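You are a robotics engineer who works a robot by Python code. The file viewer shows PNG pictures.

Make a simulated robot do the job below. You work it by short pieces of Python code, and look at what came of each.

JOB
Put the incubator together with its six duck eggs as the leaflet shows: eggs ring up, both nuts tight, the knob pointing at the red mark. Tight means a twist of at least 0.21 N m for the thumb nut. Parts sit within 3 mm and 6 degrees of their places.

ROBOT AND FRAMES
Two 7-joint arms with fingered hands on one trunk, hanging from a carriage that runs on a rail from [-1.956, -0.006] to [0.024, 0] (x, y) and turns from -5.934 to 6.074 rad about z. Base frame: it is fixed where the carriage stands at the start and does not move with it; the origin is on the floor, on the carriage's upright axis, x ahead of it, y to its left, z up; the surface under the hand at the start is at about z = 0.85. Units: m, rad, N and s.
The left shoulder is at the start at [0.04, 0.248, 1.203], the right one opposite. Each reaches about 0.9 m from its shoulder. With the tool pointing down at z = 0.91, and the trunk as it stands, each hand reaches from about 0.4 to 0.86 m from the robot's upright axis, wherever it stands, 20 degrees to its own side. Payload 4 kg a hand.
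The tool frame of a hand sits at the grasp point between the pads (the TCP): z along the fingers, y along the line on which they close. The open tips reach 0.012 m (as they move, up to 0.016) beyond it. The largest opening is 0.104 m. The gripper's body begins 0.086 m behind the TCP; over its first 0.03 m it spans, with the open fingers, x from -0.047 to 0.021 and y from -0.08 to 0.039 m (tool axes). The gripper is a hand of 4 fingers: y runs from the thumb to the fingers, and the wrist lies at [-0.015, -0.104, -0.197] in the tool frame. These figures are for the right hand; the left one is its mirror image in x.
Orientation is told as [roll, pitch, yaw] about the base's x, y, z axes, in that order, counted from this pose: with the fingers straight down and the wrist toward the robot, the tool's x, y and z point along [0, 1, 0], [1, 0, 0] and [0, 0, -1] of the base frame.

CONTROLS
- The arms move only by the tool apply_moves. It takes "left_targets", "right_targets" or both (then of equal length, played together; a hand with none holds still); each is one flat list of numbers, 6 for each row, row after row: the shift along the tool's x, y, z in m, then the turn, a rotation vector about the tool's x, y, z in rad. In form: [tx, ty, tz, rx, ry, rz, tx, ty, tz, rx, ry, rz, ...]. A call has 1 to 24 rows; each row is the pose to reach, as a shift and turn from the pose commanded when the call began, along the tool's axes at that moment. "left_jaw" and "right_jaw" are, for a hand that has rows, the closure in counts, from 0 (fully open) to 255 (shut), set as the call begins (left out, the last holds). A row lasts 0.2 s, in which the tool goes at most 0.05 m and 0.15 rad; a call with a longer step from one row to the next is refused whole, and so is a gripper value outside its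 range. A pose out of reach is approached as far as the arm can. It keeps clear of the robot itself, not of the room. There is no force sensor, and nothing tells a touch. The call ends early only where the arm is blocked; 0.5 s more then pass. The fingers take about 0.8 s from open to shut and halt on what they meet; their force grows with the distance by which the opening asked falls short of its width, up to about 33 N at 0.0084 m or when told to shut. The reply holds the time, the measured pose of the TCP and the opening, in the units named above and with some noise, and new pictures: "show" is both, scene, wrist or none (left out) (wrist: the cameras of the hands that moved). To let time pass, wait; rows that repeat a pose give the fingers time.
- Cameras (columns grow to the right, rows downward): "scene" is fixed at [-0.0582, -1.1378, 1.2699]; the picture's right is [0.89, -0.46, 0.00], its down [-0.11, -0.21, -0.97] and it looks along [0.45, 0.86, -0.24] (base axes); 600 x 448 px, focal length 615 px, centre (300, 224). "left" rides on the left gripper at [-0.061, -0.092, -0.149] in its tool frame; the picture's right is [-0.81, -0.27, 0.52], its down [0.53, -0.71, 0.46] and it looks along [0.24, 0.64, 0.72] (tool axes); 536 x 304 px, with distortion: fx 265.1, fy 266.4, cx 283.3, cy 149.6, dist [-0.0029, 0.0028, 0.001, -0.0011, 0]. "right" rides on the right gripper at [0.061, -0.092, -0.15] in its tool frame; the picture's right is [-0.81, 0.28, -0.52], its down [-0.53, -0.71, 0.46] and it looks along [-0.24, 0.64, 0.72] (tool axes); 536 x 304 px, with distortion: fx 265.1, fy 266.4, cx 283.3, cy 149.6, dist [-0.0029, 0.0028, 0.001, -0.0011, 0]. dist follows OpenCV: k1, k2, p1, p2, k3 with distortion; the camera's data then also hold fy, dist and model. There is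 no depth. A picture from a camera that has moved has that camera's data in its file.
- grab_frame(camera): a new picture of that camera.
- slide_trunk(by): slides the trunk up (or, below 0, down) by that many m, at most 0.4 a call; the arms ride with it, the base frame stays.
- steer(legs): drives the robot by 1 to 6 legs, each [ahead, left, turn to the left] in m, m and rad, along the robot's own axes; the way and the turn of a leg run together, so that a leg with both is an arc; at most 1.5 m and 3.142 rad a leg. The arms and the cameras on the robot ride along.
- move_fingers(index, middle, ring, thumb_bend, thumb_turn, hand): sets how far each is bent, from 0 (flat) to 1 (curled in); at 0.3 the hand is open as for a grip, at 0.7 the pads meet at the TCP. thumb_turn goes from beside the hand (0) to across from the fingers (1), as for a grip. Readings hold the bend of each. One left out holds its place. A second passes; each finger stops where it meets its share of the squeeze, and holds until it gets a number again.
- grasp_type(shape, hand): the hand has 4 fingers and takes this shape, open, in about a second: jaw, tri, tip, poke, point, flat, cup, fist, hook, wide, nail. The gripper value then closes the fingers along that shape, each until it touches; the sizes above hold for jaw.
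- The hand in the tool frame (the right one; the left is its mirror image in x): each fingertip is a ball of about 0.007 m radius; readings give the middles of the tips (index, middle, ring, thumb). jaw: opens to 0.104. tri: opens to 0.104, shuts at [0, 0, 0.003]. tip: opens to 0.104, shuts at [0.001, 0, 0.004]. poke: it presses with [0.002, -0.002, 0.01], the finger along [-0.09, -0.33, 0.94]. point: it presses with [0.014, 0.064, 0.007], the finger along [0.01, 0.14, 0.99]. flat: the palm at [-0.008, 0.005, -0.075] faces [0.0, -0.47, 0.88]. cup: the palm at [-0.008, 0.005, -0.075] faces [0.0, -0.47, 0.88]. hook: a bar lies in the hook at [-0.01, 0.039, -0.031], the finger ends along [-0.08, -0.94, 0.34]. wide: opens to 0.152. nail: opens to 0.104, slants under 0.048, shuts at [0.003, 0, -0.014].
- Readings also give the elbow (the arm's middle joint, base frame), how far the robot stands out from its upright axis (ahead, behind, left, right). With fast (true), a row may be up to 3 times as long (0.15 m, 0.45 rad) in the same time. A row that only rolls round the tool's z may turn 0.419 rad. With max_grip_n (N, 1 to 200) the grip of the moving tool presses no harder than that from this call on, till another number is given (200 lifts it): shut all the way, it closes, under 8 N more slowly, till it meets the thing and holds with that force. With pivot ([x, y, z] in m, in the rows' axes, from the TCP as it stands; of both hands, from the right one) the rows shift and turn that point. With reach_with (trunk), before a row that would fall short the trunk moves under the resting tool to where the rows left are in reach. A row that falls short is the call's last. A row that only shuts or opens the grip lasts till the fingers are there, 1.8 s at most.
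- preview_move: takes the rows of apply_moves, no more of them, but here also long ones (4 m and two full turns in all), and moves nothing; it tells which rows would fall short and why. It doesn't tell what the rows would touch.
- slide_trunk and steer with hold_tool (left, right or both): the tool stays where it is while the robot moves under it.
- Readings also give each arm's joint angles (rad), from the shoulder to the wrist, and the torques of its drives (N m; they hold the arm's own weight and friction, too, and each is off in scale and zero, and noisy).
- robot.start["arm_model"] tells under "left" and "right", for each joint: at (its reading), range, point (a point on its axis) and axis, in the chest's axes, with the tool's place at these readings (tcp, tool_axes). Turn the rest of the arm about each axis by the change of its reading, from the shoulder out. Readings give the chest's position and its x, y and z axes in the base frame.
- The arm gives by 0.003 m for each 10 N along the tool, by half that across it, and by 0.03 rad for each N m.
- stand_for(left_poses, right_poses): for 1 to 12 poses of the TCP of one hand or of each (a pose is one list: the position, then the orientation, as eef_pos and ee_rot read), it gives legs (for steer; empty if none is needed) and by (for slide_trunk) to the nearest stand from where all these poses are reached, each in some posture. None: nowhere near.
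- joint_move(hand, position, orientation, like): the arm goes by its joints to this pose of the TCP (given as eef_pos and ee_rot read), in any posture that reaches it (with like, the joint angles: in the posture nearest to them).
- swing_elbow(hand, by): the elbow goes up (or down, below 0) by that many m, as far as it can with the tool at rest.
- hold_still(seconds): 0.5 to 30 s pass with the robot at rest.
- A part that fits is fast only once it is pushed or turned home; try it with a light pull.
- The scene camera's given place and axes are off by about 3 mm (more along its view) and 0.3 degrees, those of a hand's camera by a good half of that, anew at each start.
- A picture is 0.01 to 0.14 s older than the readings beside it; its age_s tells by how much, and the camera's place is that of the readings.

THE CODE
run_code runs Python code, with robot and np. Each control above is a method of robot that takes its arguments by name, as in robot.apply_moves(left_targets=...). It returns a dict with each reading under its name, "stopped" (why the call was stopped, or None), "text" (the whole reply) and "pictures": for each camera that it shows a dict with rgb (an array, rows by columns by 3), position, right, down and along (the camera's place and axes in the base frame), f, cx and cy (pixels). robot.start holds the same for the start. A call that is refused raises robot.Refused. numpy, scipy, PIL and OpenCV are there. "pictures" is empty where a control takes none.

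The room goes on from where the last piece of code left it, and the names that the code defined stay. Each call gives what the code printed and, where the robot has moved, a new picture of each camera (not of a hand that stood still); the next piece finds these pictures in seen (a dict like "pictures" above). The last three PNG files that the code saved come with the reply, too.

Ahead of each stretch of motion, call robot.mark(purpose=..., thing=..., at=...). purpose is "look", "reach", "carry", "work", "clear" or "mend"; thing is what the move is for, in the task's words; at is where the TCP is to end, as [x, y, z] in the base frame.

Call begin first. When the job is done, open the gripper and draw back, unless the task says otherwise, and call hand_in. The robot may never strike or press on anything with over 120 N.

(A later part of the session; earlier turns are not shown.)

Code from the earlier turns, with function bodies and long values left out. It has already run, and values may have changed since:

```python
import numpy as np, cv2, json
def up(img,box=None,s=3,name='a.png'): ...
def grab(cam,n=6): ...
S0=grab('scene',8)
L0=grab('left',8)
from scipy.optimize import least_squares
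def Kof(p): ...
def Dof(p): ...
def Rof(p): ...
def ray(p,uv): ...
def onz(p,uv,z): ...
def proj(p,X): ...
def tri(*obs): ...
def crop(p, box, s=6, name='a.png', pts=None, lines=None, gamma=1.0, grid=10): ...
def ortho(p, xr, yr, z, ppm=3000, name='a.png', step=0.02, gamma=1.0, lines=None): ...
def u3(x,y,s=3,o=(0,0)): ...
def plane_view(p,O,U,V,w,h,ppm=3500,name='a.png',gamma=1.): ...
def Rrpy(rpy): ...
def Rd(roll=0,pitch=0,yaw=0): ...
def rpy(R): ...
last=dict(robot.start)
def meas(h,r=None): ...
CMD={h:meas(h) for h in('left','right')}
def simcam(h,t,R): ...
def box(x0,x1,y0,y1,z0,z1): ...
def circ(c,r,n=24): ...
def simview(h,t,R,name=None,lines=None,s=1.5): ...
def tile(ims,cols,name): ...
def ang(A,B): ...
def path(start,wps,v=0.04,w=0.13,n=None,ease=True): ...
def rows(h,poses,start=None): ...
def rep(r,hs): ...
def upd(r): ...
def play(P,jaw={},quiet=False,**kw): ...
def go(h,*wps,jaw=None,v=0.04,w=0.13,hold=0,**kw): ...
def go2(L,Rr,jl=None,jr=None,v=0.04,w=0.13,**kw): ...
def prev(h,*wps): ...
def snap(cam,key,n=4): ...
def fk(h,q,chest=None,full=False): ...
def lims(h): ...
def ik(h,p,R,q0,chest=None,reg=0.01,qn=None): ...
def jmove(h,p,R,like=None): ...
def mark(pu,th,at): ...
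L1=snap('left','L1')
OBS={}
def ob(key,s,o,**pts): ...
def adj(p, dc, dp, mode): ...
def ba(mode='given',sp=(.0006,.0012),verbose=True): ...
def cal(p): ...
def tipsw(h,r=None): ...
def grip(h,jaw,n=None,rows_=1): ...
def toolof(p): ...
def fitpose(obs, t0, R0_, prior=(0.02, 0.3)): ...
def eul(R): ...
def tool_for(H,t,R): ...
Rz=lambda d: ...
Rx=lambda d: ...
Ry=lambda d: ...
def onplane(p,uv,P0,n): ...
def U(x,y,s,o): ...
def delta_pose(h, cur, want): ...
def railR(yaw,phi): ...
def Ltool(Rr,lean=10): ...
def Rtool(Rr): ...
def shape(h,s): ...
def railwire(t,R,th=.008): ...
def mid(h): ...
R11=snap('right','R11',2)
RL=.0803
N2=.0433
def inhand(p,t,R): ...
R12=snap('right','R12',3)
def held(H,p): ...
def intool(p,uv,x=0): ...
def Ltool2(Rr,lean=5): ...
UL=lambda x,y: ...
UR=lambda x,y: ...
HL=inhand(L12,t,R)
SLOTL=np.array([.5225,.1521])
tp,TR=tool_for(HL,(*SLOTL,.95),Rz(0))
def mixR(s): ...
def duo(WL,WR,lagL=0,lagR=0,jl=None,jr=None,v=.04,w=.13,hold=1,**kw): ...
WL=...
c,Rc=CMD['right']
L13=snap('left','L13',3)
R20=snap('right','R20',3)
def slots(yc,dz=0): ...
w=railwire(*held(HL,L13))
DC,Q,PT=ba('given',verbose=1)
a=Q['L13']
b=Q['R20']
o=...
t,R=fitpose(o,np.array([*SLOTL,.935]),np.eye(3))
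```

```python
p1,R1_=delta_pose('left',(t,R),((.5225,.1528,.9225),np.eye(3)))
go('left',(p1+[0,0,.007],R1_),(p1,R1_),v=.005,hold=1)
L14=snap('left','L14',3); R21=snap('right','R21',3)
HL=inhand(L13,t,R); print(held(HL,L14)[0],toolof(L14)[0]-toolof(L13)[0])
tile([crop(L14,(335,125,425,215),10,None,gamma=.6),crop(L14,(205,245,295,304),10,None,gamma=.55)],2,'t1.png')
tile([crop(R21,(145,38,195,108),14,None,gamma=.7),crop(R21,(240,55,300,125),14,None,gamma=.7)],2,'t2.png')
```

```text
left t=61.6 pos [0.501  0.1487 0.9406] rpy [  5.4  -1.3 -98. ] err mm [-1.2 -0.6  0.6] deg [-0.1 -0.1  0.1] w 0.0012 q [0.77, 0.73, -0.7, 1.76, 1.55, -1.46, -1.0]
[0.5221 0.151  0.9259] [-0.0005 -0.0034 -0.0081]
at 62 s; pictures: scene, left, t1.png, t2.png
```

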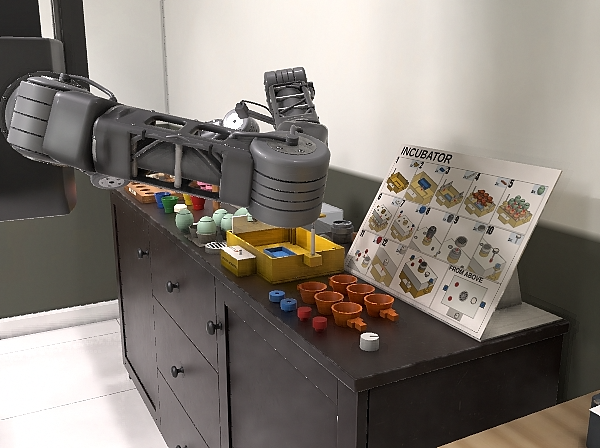

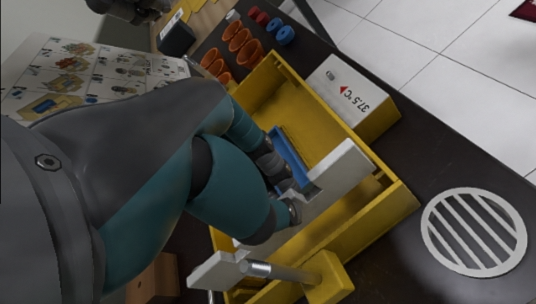

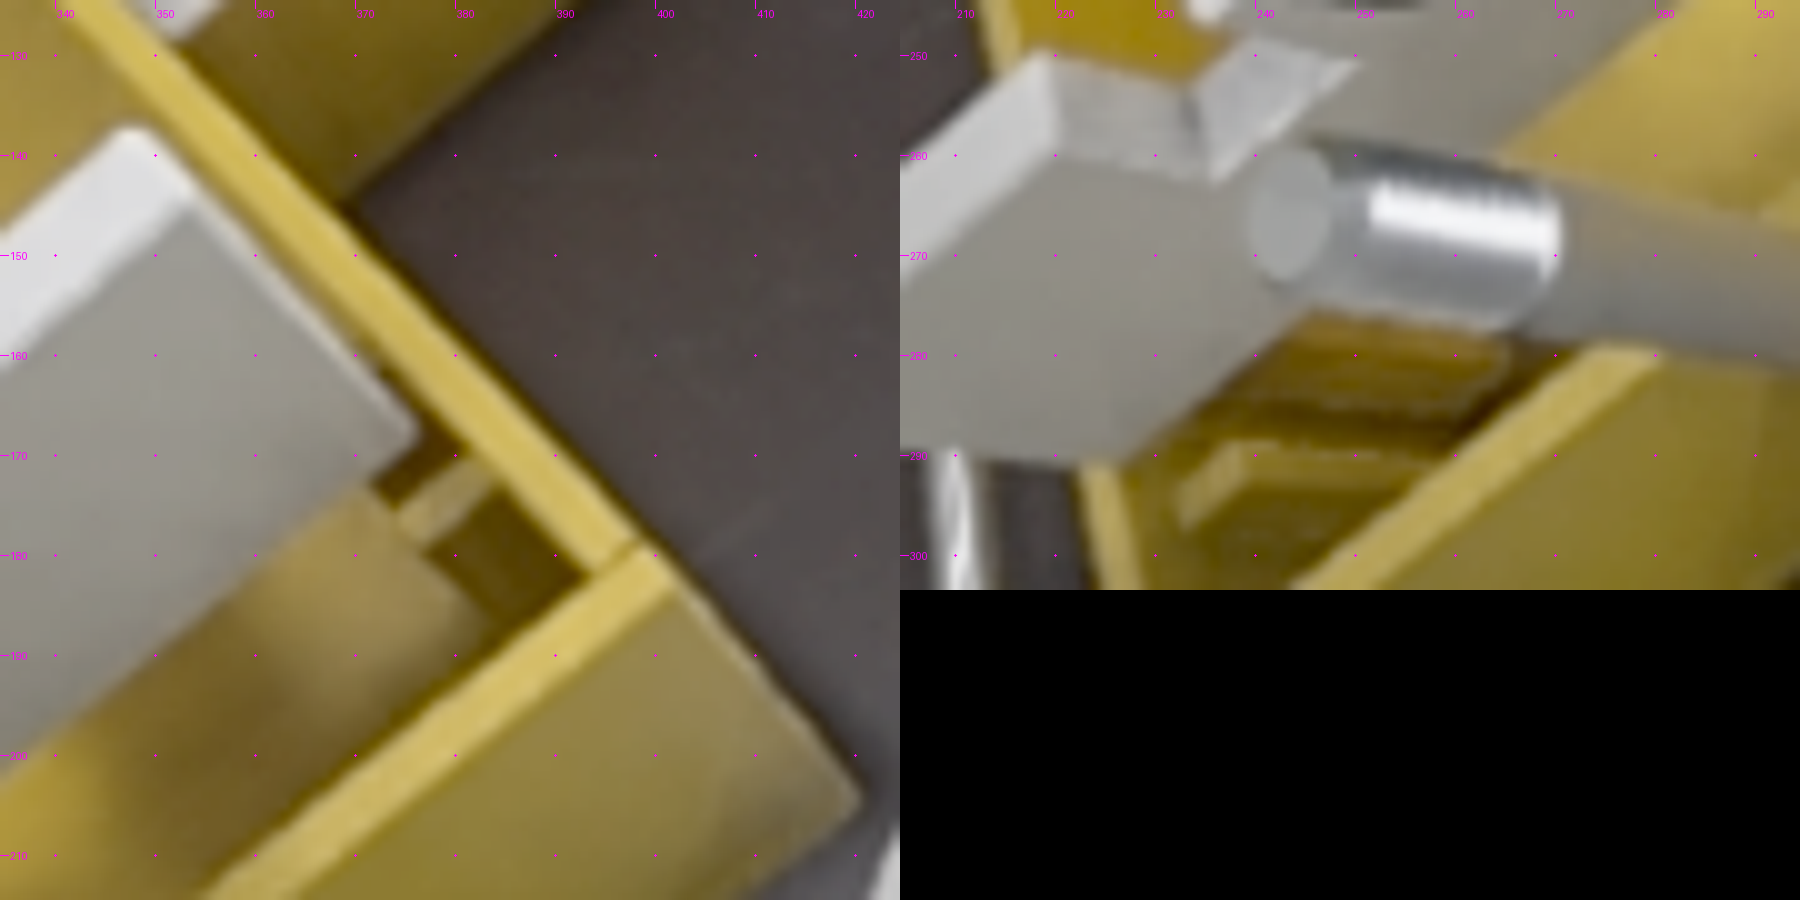

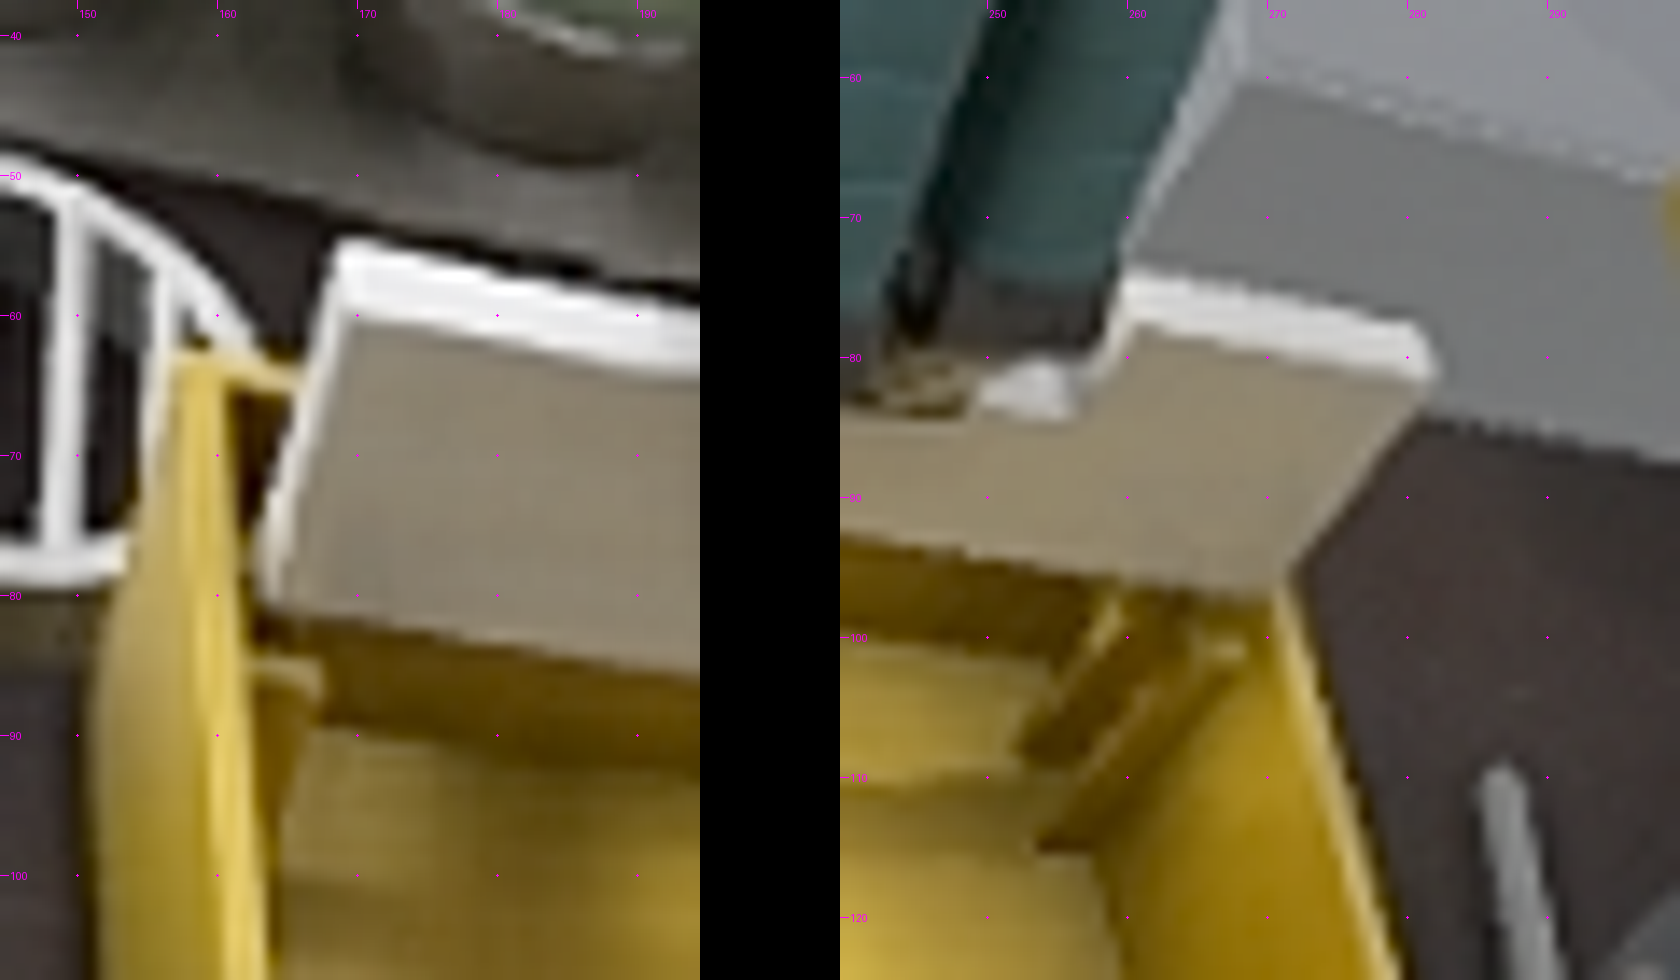

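```python
def reg(p,pts,sp=(.0012,.0025)):
    # register one picture on known points: pts = [(X, uv)]
    dc=DC[p['cam']]
    def f(x):
        q=adj(p,dc,x,'given'); return np.r_[np.concatenate([(proj(q,X)-uv)/.35 for X,uv in pts]),x/np.array([sp[0]]*3+[sp[1]]*3)]
    s=least_squares(f,np.zeros(6),x_scale=.001); print('reg',(s.x*1000).round(1),'res',(s.fun[:-6]*.35).round(1)); return adj(p,dc,s.x,'given')
a=reg(L14,[(PT['bNLt'],U(680,582,10,(335,125))),(PT['ribCc'],U(448,500,10,(335,125))),(PT['pIL'],U(175,40,10,(335,125))),(PT['studLt'],U(390,213,10,(205,245))),(PT['ribAc'],U(314,487,10,(205,245)))])
b=dict(Q['R20']); b['rgb']=R21['rgb']
o=[(a,(-RL,-.004,.02),U(130,122,10,(335,125))),(a,(-RL,.004,.02),U(195,195,10,(335,125))),(a,(-RL,.004,-.02),U(422,432,10,(335,125))),
(a,(RL,.004,-.02),U(212,468,10,(205,245))),(a,(N2,-.004,.02),U(145,50,10,(205,245))),
(b,(-RL,.004,.02),U(338,236,14,(145,38))),(b,(-RL,-.004,.02),U(343,315,14,(145,38))),(b,(-RL,-.004,-.02),U(277,607,14,(145,38))),
(b,(RL,.004,.02),U(582,323,14,(240,55))),(b,(RL,-.004,.02),U(602,382,14,(240,55))),(b,(RL,-.004,-.02),U(440,595,14,(240,55)))]
t,R=fitpose(o,np.array([*SLOTL,.925]),np.eye(3)); print(t,eul(R)); print([t+R@np.array([i*RL,0,-.02]) for i in(-1,1)])
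for p,uv,y in[(a,U(422,432,10,(335,125)),.004),(a,U(212,468,10,(205,245)),.004),(b,U(277,607,14,(145,38)),-.004),(b,U(440,595,14,(240,55)),-.004)]: print(onplane(p,uv,t+R@[0,y,0],R[:,1]))
print('far wall inner',onz(a,U(225,470,10,(205,245)),.907),onz(a,U(240,588,10,(205,245)),.907),onz(b,U(440,660,14,(240,55)),.907),onz(b,U(535,975,14,(240,55)),.907))
print('near wall inner',onz(a,U(590,573,10,(335,125)),.906),onz(a,U(380,362,10,(335,125)),.906),onz(b,U(245,620,14,(145,38)),.906))
```

```text
reg [ 0.7  2.1  1.5 -0.3 -1.4  1.9] res [ 0.3 -0.1 -0.1  0.6 -0.4 -0.1  0.2 -0.  -0.1 -0.3]
res px [-0.1 -0.4  0.4 -0.1 -0.2  0.6  0.3  0.4 -1.3  0.4 -0.2  0.1 -0.1 -0.4 -1.3  0.8  0.3  0.3  0.1  0.2 -0.7  0.9]
[0.5236 0.1518 0.9246] [-0.3 -0.8 -0.1]
[array([0.4436, 0.1518, 0.9035]), array([0.6042, 0.1515, 0.9057])]
[0.4432 0.1558 0.9039]
[0.6036 0.1555 0.9065]
[0.4448 0.1478 0.9054]
[0.6041 0.1475 0.9082]
far wall inner [0.6018 0.1567 0.907 ] [0.6029 0.1658 0.907 ] [0.6026 0.139  0.907 ] [0.6039 0.0971 0.907 ]
near wall inner [0.4414 0.173  0.906 ] [0.442  0.1505 0.906 ] [0.4418 0.1452 0.906 ]
at 62 s; pictures: none, as the robot has not moved
```

```python
c,Rc=CMD['left']
go('left',(c+[-.0015,.0008,.0008],Rc),(c+[-.0015,.0009,-.004],Rc),(c+[-.0015,.0009,-.009],Rc),v=.003,hold=1)
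L15=snap('left','L15',2); R22=snap('right','R22',2); print(last['left_joint torques'])
tile([crop(L15,(335,125,425,215),10,None,gamma=.6),crop(L15,(205,245,295,304),10,None,gamma=.55)],2,'t1.png')
tile([crop(R22,(145,48,195,118),14,None,gamma=.7),crop(R22,(240,60,300,130),14,None,gamma=.7)],2,'t2.png')
```

```text
left t=62.9 pos [0.5024 0.1509 0.9316] rpy [  5.3  -1.4 -98.1] err mm [1.7 0.7 0.6] deg [-0.1  0.1 -0. ] w 0.0009 q [0.75, 0.73, -0.7, 1.76, 1.55, -1.45, -1.02]
[15.75, 4.19, 7.05, 5.63, 0.56, 0.26, -0.12]
at 63 s; pictures: scene, left, t1.png, t2.png
```

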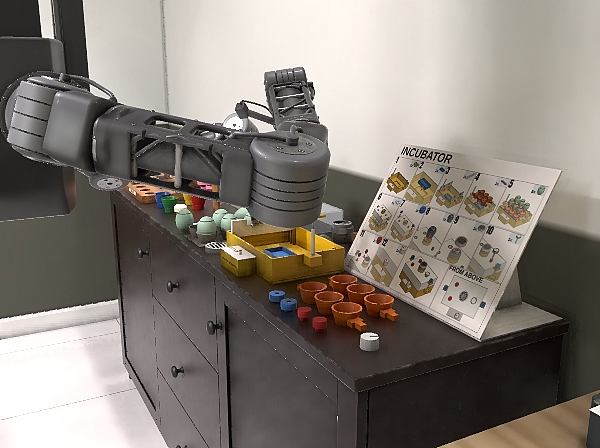

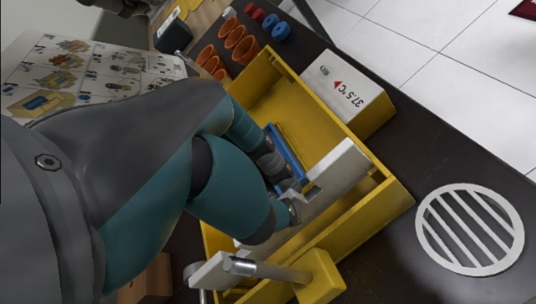

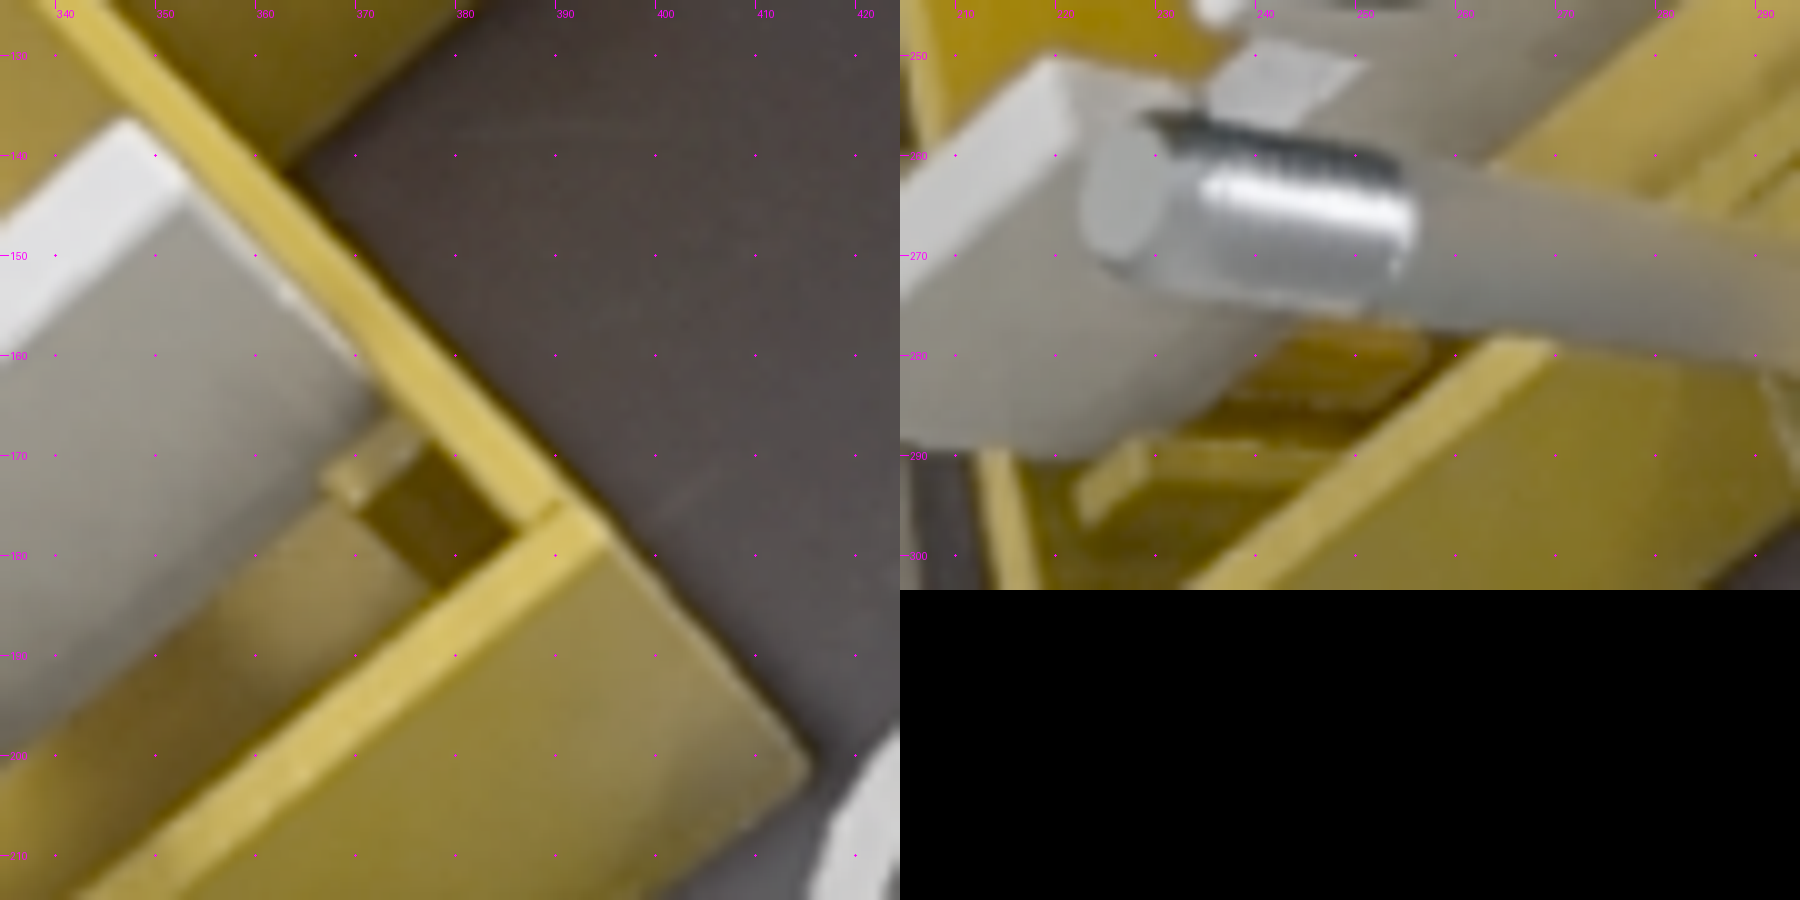

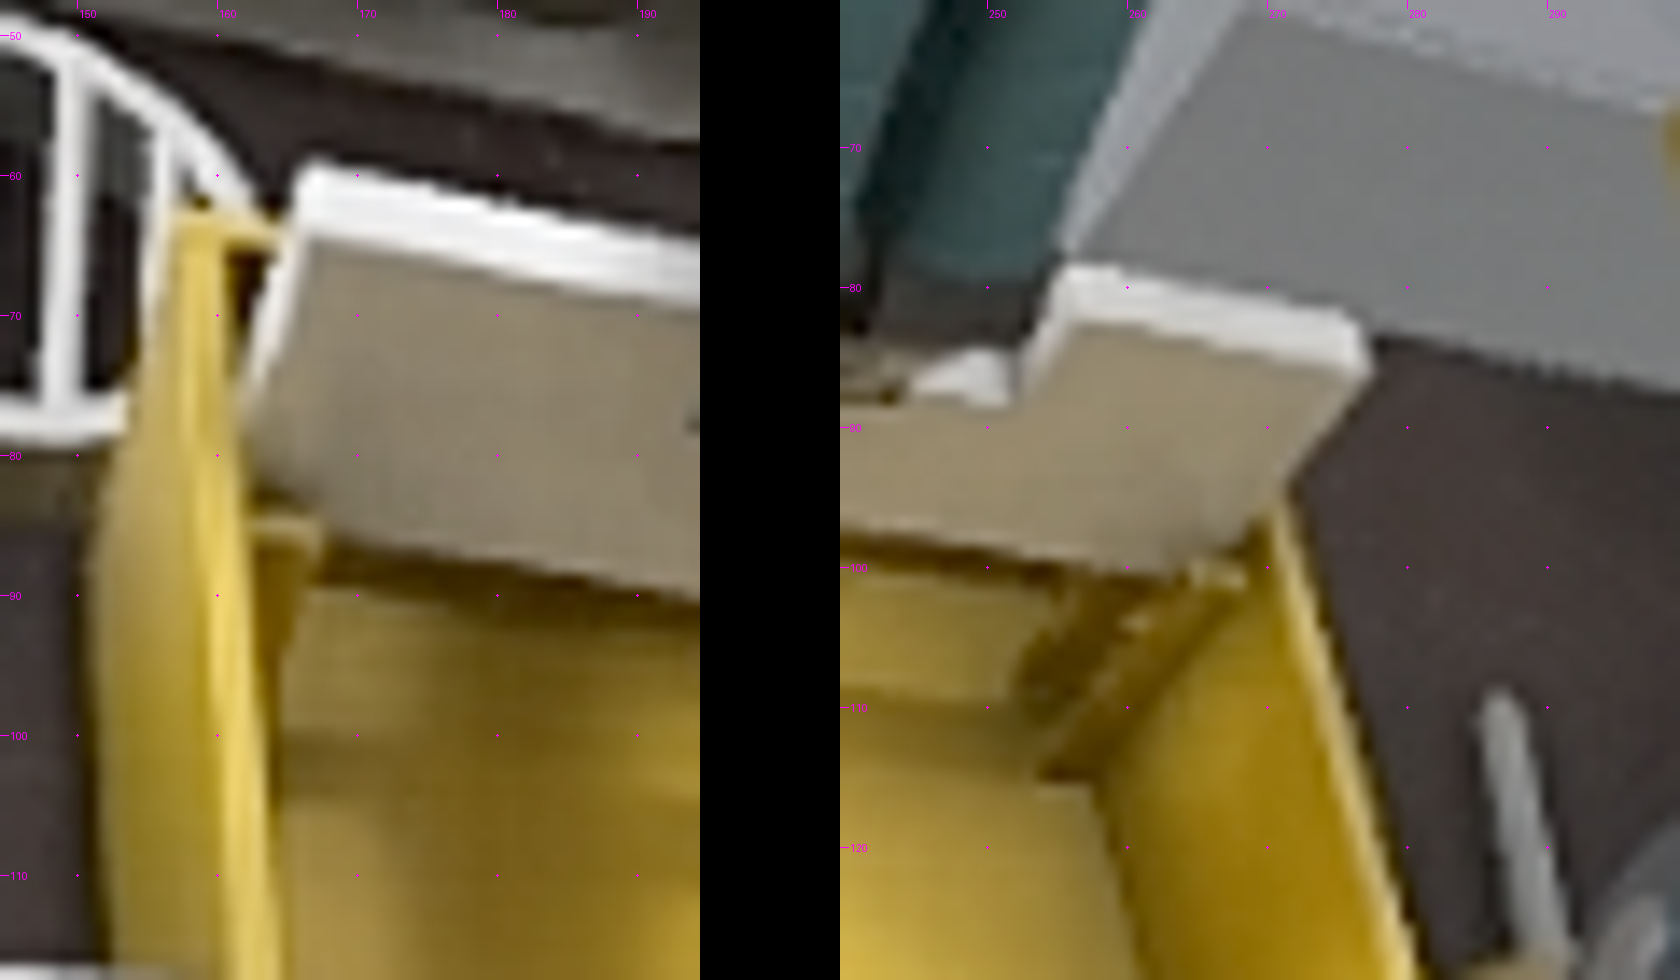

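```python
c,Rc=CMD['left']
go('left',(c+[.0005,0,-.022],Rc),v=.006,hold=1); print(last['left_joint torques'],tipsw('left'))
L16=snap('left','L16',2); R23=snap('right','R23',2)
crop(L16,(150,110,440,304),5,'t1.png',gamma=.7,grid=0); crop(R23,(140,30,310,130),9,'t2.png',gamma=.7,grid=0)
```

```text
left t=64.2 pos [0.5007 0.15   0.9088] rpy [  5.4  -1.3 -98. ] err mm [-0.5 -0.2 -0.2] deg [-0.1 -0.1  0.1] w 0.0008 q [0.72, 0.73, -0.71, 1.74, 1.53, -1.42, -1.05]
[15.24, 4.61, 6.71, 5.9, 0.68, 0.11, -0.22] [[0.4948 0.1437 0.9046]
 [0.5113 0.1418 0.9074]
 [0.5282 0.1436 0.9126]
 [0.503  0.1605 0.9072]]
at 64 s; pictures: scene, left, t1.png, t2.png
```

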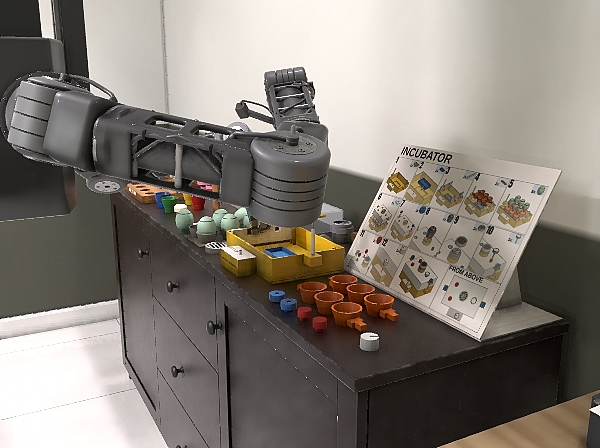

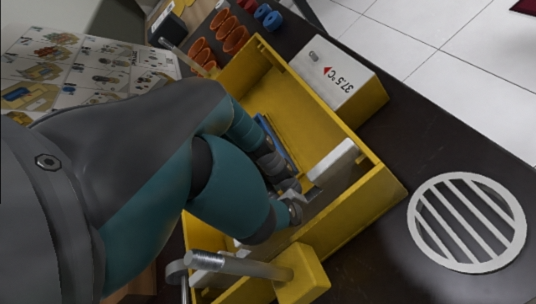

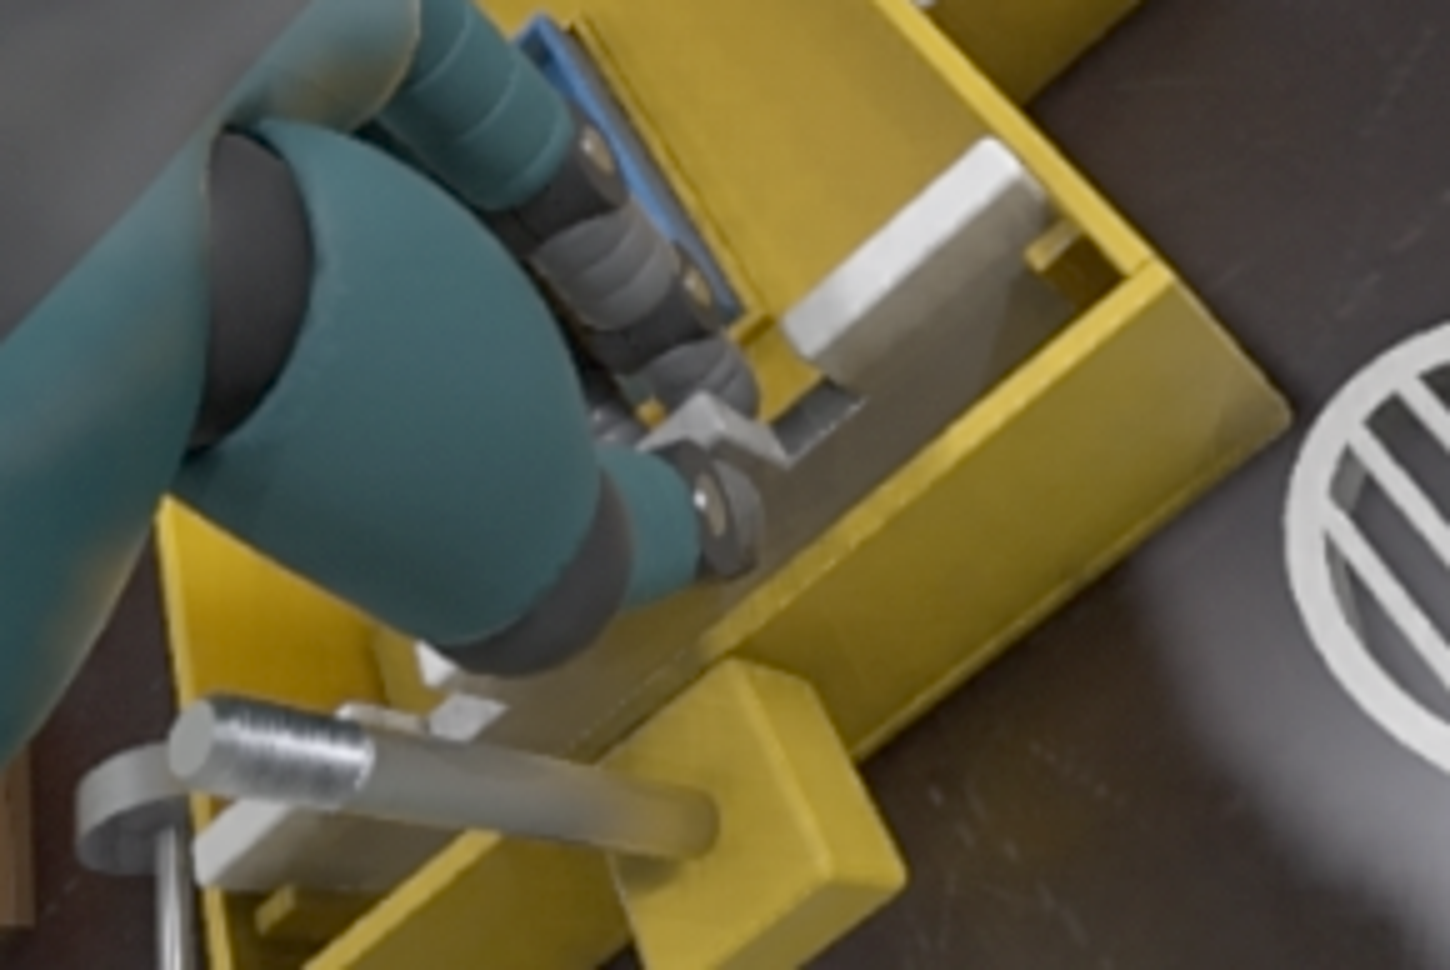

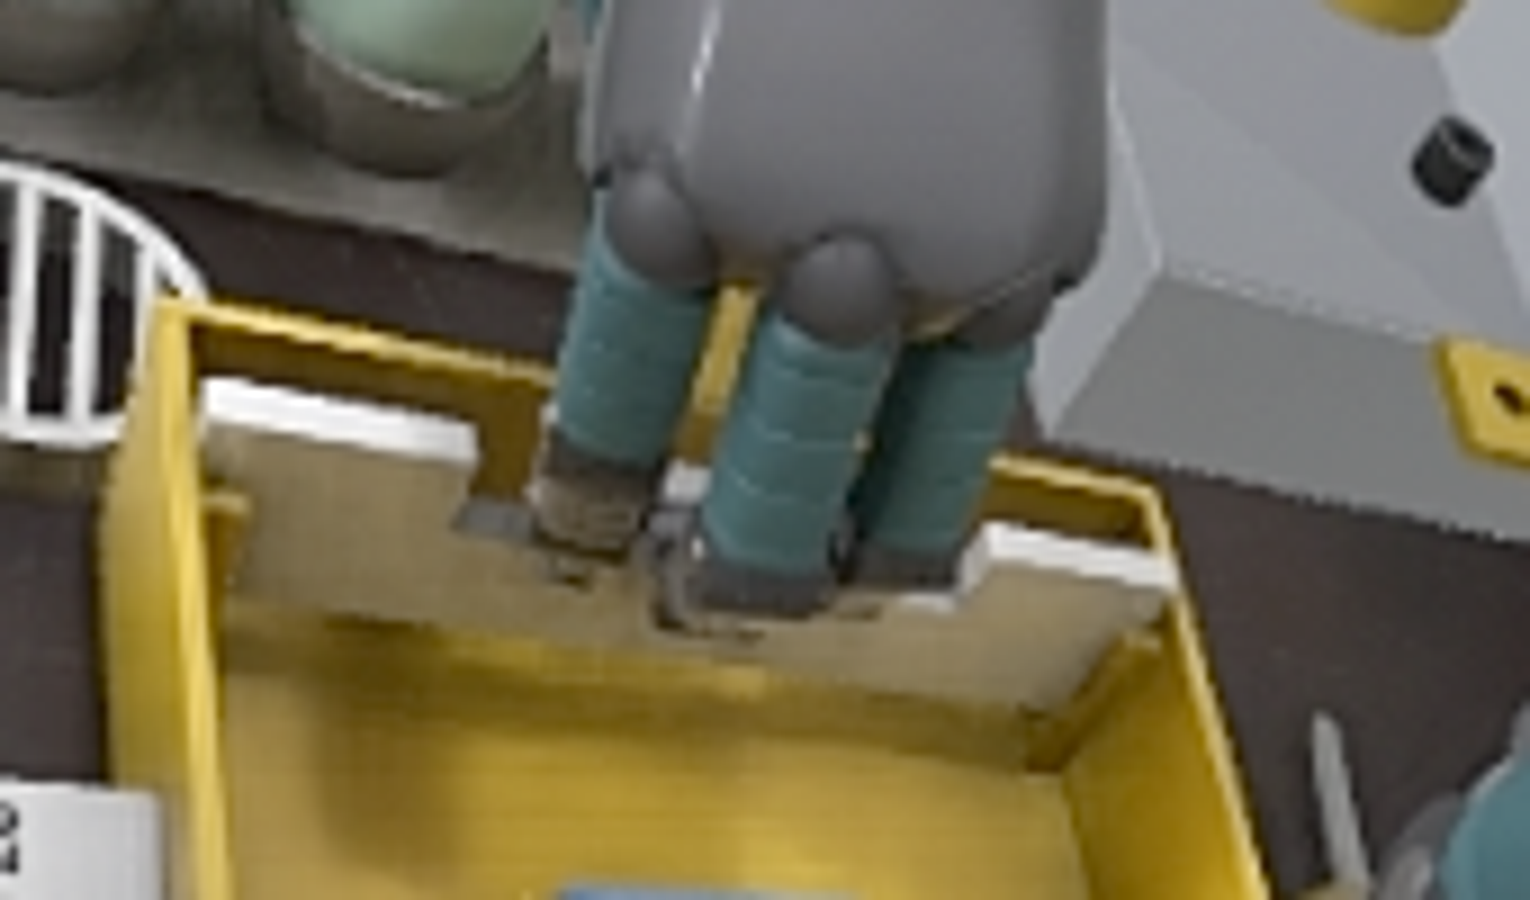

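```python
mark('clear','rail',(.50,.15,.99))
grip('left',226)
c,Rc=CMD['left']
go('left',(c+[-.002,-.001,.025],Rc),v=.015,hold=1)
L17=snap('left','L17',2); R24=snap('right','R24',2)
b=dict(Q['R20']); b['rgb']=R24['rgb']
w=railwire(np.array([.5223,.1528,.878]),np.eye(3))
crop(cal(L17),(150,110,440,304),5,'t1.png',gamma=.7,grid=0,lines=w); crop(b,(140,30,310,130),9,'t2.png',gamma=.7,grid=0,lines=w)
```

```text
left t=65.2 pos [0.5005 0.1497 0.9087] rpy [  5.3  -1.3 -98.2] err mm [-0.7 -0.5 -0.3] deg [-0.1 -0.  -0.1] w 0.0129 q [0.72, 0.73, -0.71, 1.74, 1.53, -1.42, -1.05]
tips [[-0.0058, 0.0138, 0.0048], [0.0112, 0.0114, 0.0044], [0.028, 0.009, -0.0013], [-0.0005, -0.0146, 0.0016]] [0.65, 0.67, 0.7, 0.63, 1.0]
left t=66.2 pos [0.4987 0.15   0.9335] rpy [  5.4  -1.2 -98. ] err mm [-0.5  0.8 -0.5] deg [ 0.  -0.1  0.1] w 0.0136 q [0.75, 0.73, -0.7, 1.77, 1.55, -1.45, -1.01]
at 66 s; pictures: scene, left, t1.png, t2.png
```

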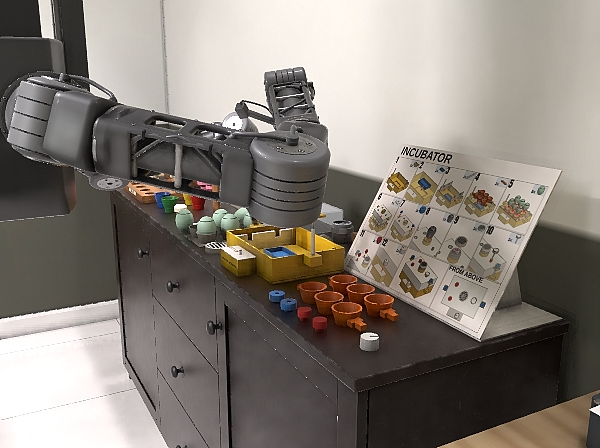

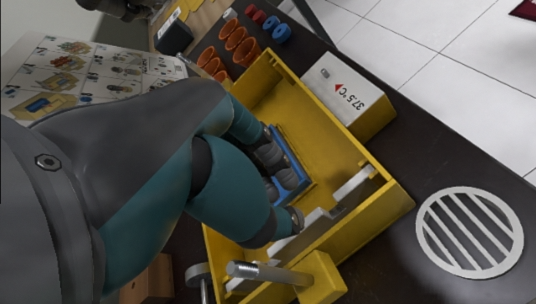

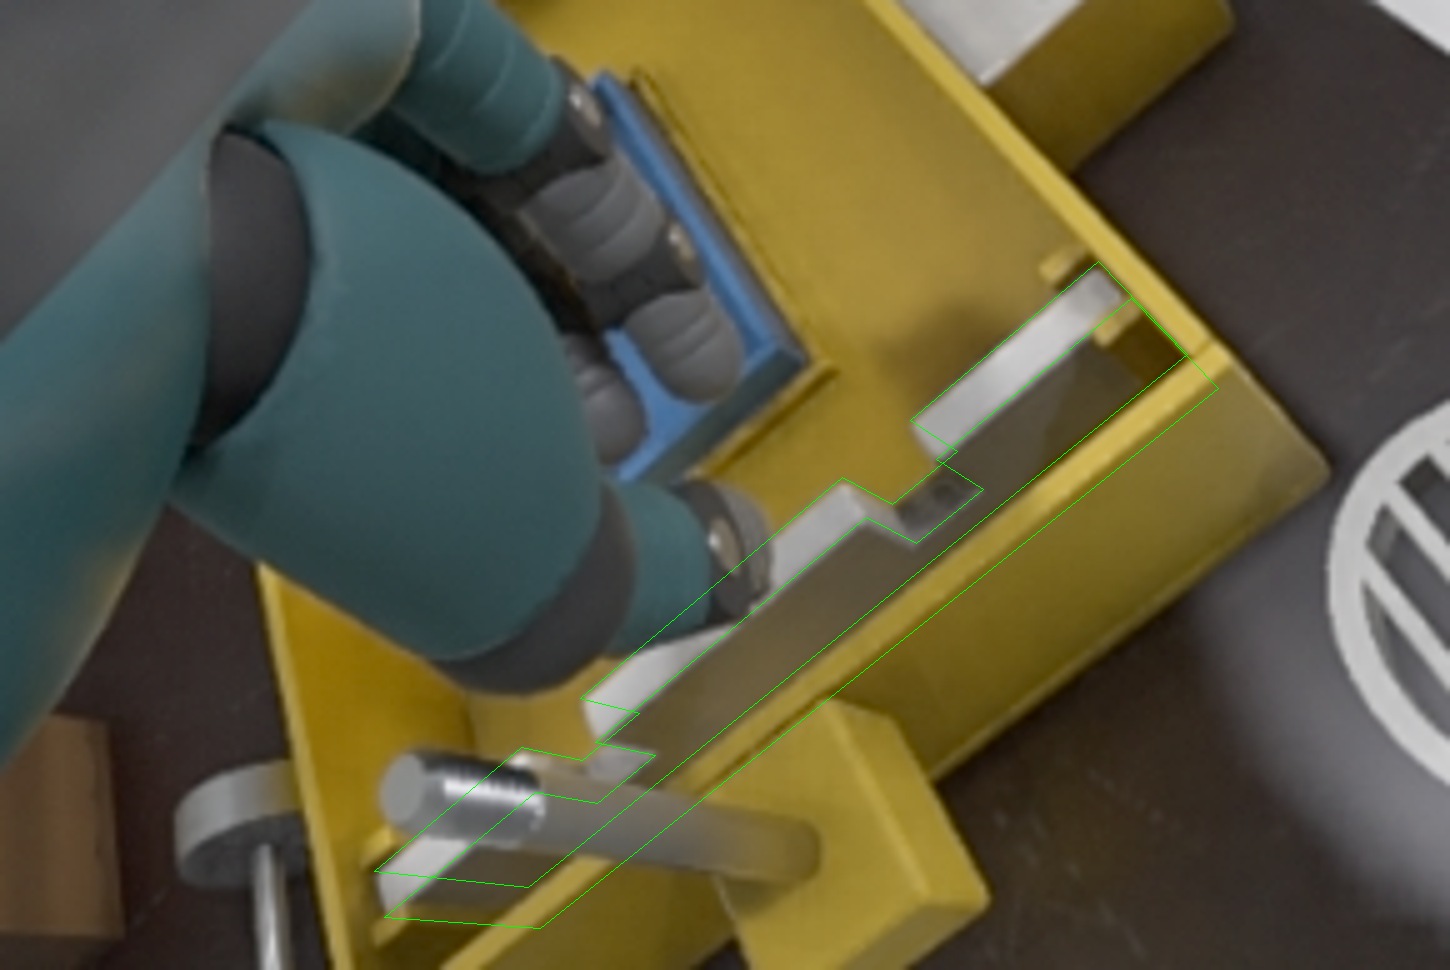

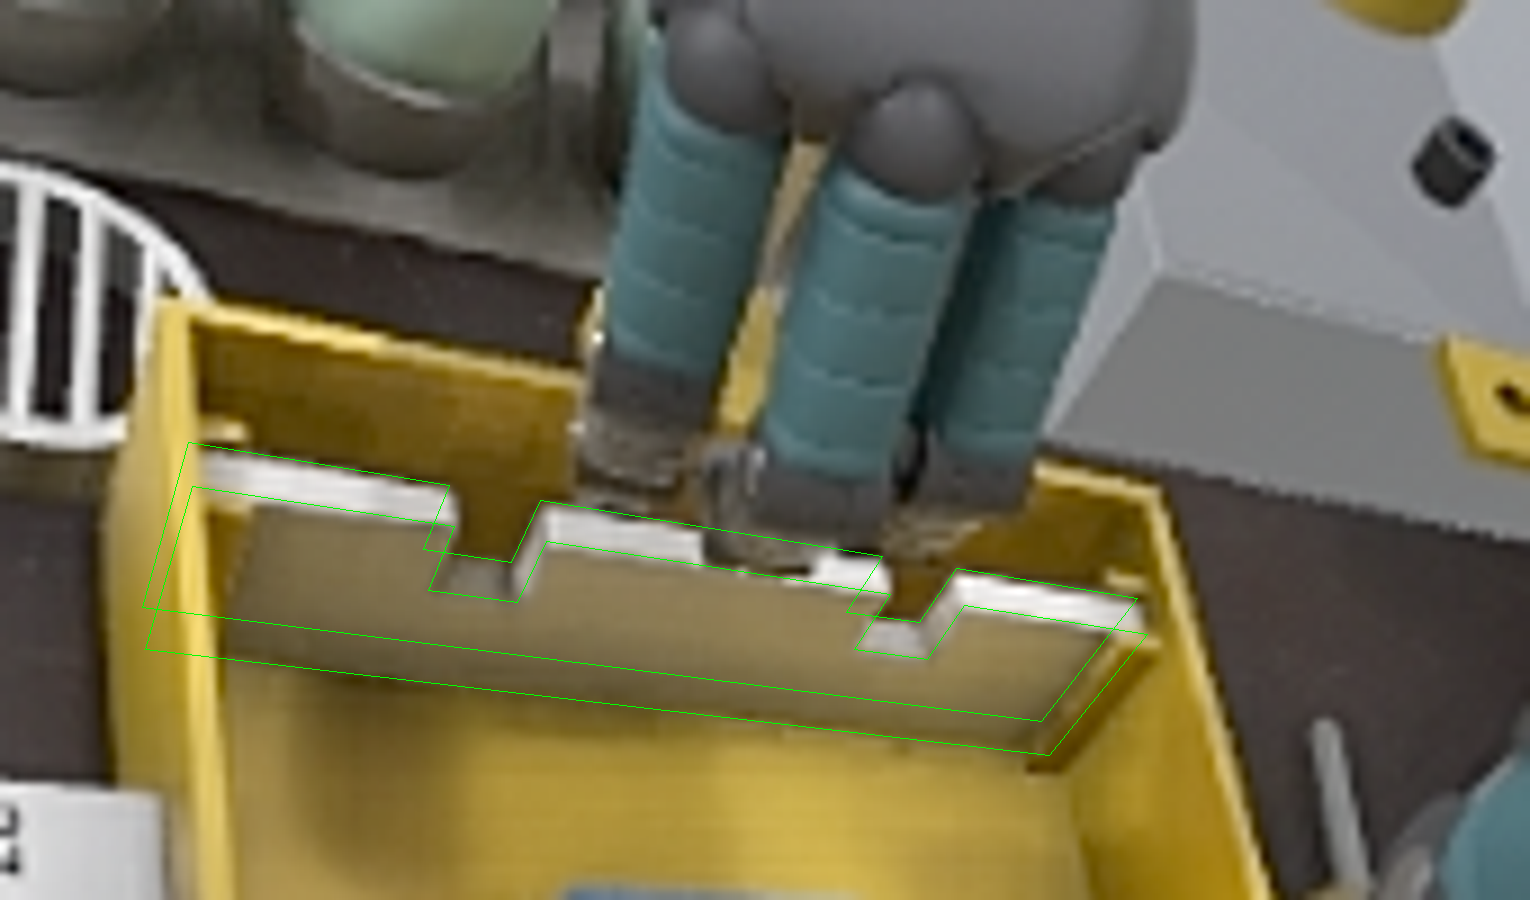

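```python
mark('work','rail',(.503,.1525,.904))
c,Rc=CMD['left']; Rp=Rd(3,0,-93)
go('left',((.503,.1525,.922),Rp),jaw=255,v=.008,max_grip_n=8)
go('left',((.503,.1525,.9035),Rp),v=.006,hold=1); print(last['left_joint torques'],tipsw('left'))
R25=snap('right','R25',2); b=dict(Q['R20']); b['rgb']=R25['rgb']; crop(b,(140,30,310,130),9,'t2.png',gamma=.7,grid=0,lines=w)
# eggs beside rail B
def egg_sil(c,ax,a=.0225,l1=.028,l2=.034,n=14):
    ax=np.array(ax,float); ax/=np.linalg.norm(ax); e1=np.cross(ax,[.3,.5,.8]); e1/=np.linalg.norm(e1); e2=np.cross(ax,e1); P=[]
    for th in np.linspace(-np.pi/2,np.pi/2,n):
        for ph in np.linspace(0,2*np.pi,20,endpoint=False): P.append(c+ax*np.sin(th)*(l1 if th>0 else l2)+a*np.cos(th)*(e1*np.cos(ph)+e2*np.sin(ph)))
    return np.array(P)
def greenmask(p,seed,box_):
    img=p['rgb'].astype(float); g=(img[...,1]-img[...,0])/(img[...,1]+8); m=((g>.055)&(img[...,1]>45)&(img[...,1]>img[...,2])).astype(np.uint8)
    mm=np.zeros_like(m); mm[box_[1]:box_[3],box_[0]:box_[2]]=1; m=cv2.morphologyEx(m*mm,cv2.MORPH_CLOSE,np.ones((3,3),np.uint8)); n,lab=cv2.connectedComponents(m); m=(lab==lab[seed[1],seed[0]]).astype(np.uint8)
    cs,_=cv2.findContours(m,cv2.RETR_EXTERNAL,cv2.CHAIN_APPROX_NONE); return max(cs,key=len)[:,0,:].astype(float)
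tile([crop(L1,(335,95,385,145),10,None),crop(R11,(180,235,230,285),10,None),crop(R12,(180,235,230,285),10,None),crop(L0,(290,235,340,285),10,None),crop(S0,(225,195,275,245),10,None),crop(L1,(435,165,505,225),7,None)],3,'t1.png')
```

```text
left t=67.3 pos [0.5028 0.1522 0.9218] rpy [  3.    0.1 -93.1] err mm [-0.2 -0.3 -0.2] deg [ 0.1  0.  -0.1] w 0.0001 q [0.75, 0.73, -0.71, 1.75, 1.5, -1.44, -0.92]
left t=68.6 pos [0.5041 0.1519 0.907 ] rpy [  3.3   0.1 -93.2] err mm [ 1.1 -0.6  3.5] deg [ 0.  -0.3 -0.2] w 0.0001 q [0.74, 0.74, -0.74, 1.74, 1.5, -1.4, -0.94]
[12.57, 6.0, 4.64, 4.33, -0.24, 0.0, -0.23] [[0.4978 0.1486 0.9026]
 [0.5151 0.151  0.9042]
 [0.5316 0.1476 0.9085]
 [0.5045 0.1562 0.9049]]
at 69 s; pictures: scene, left, t2.png, t1.png
```

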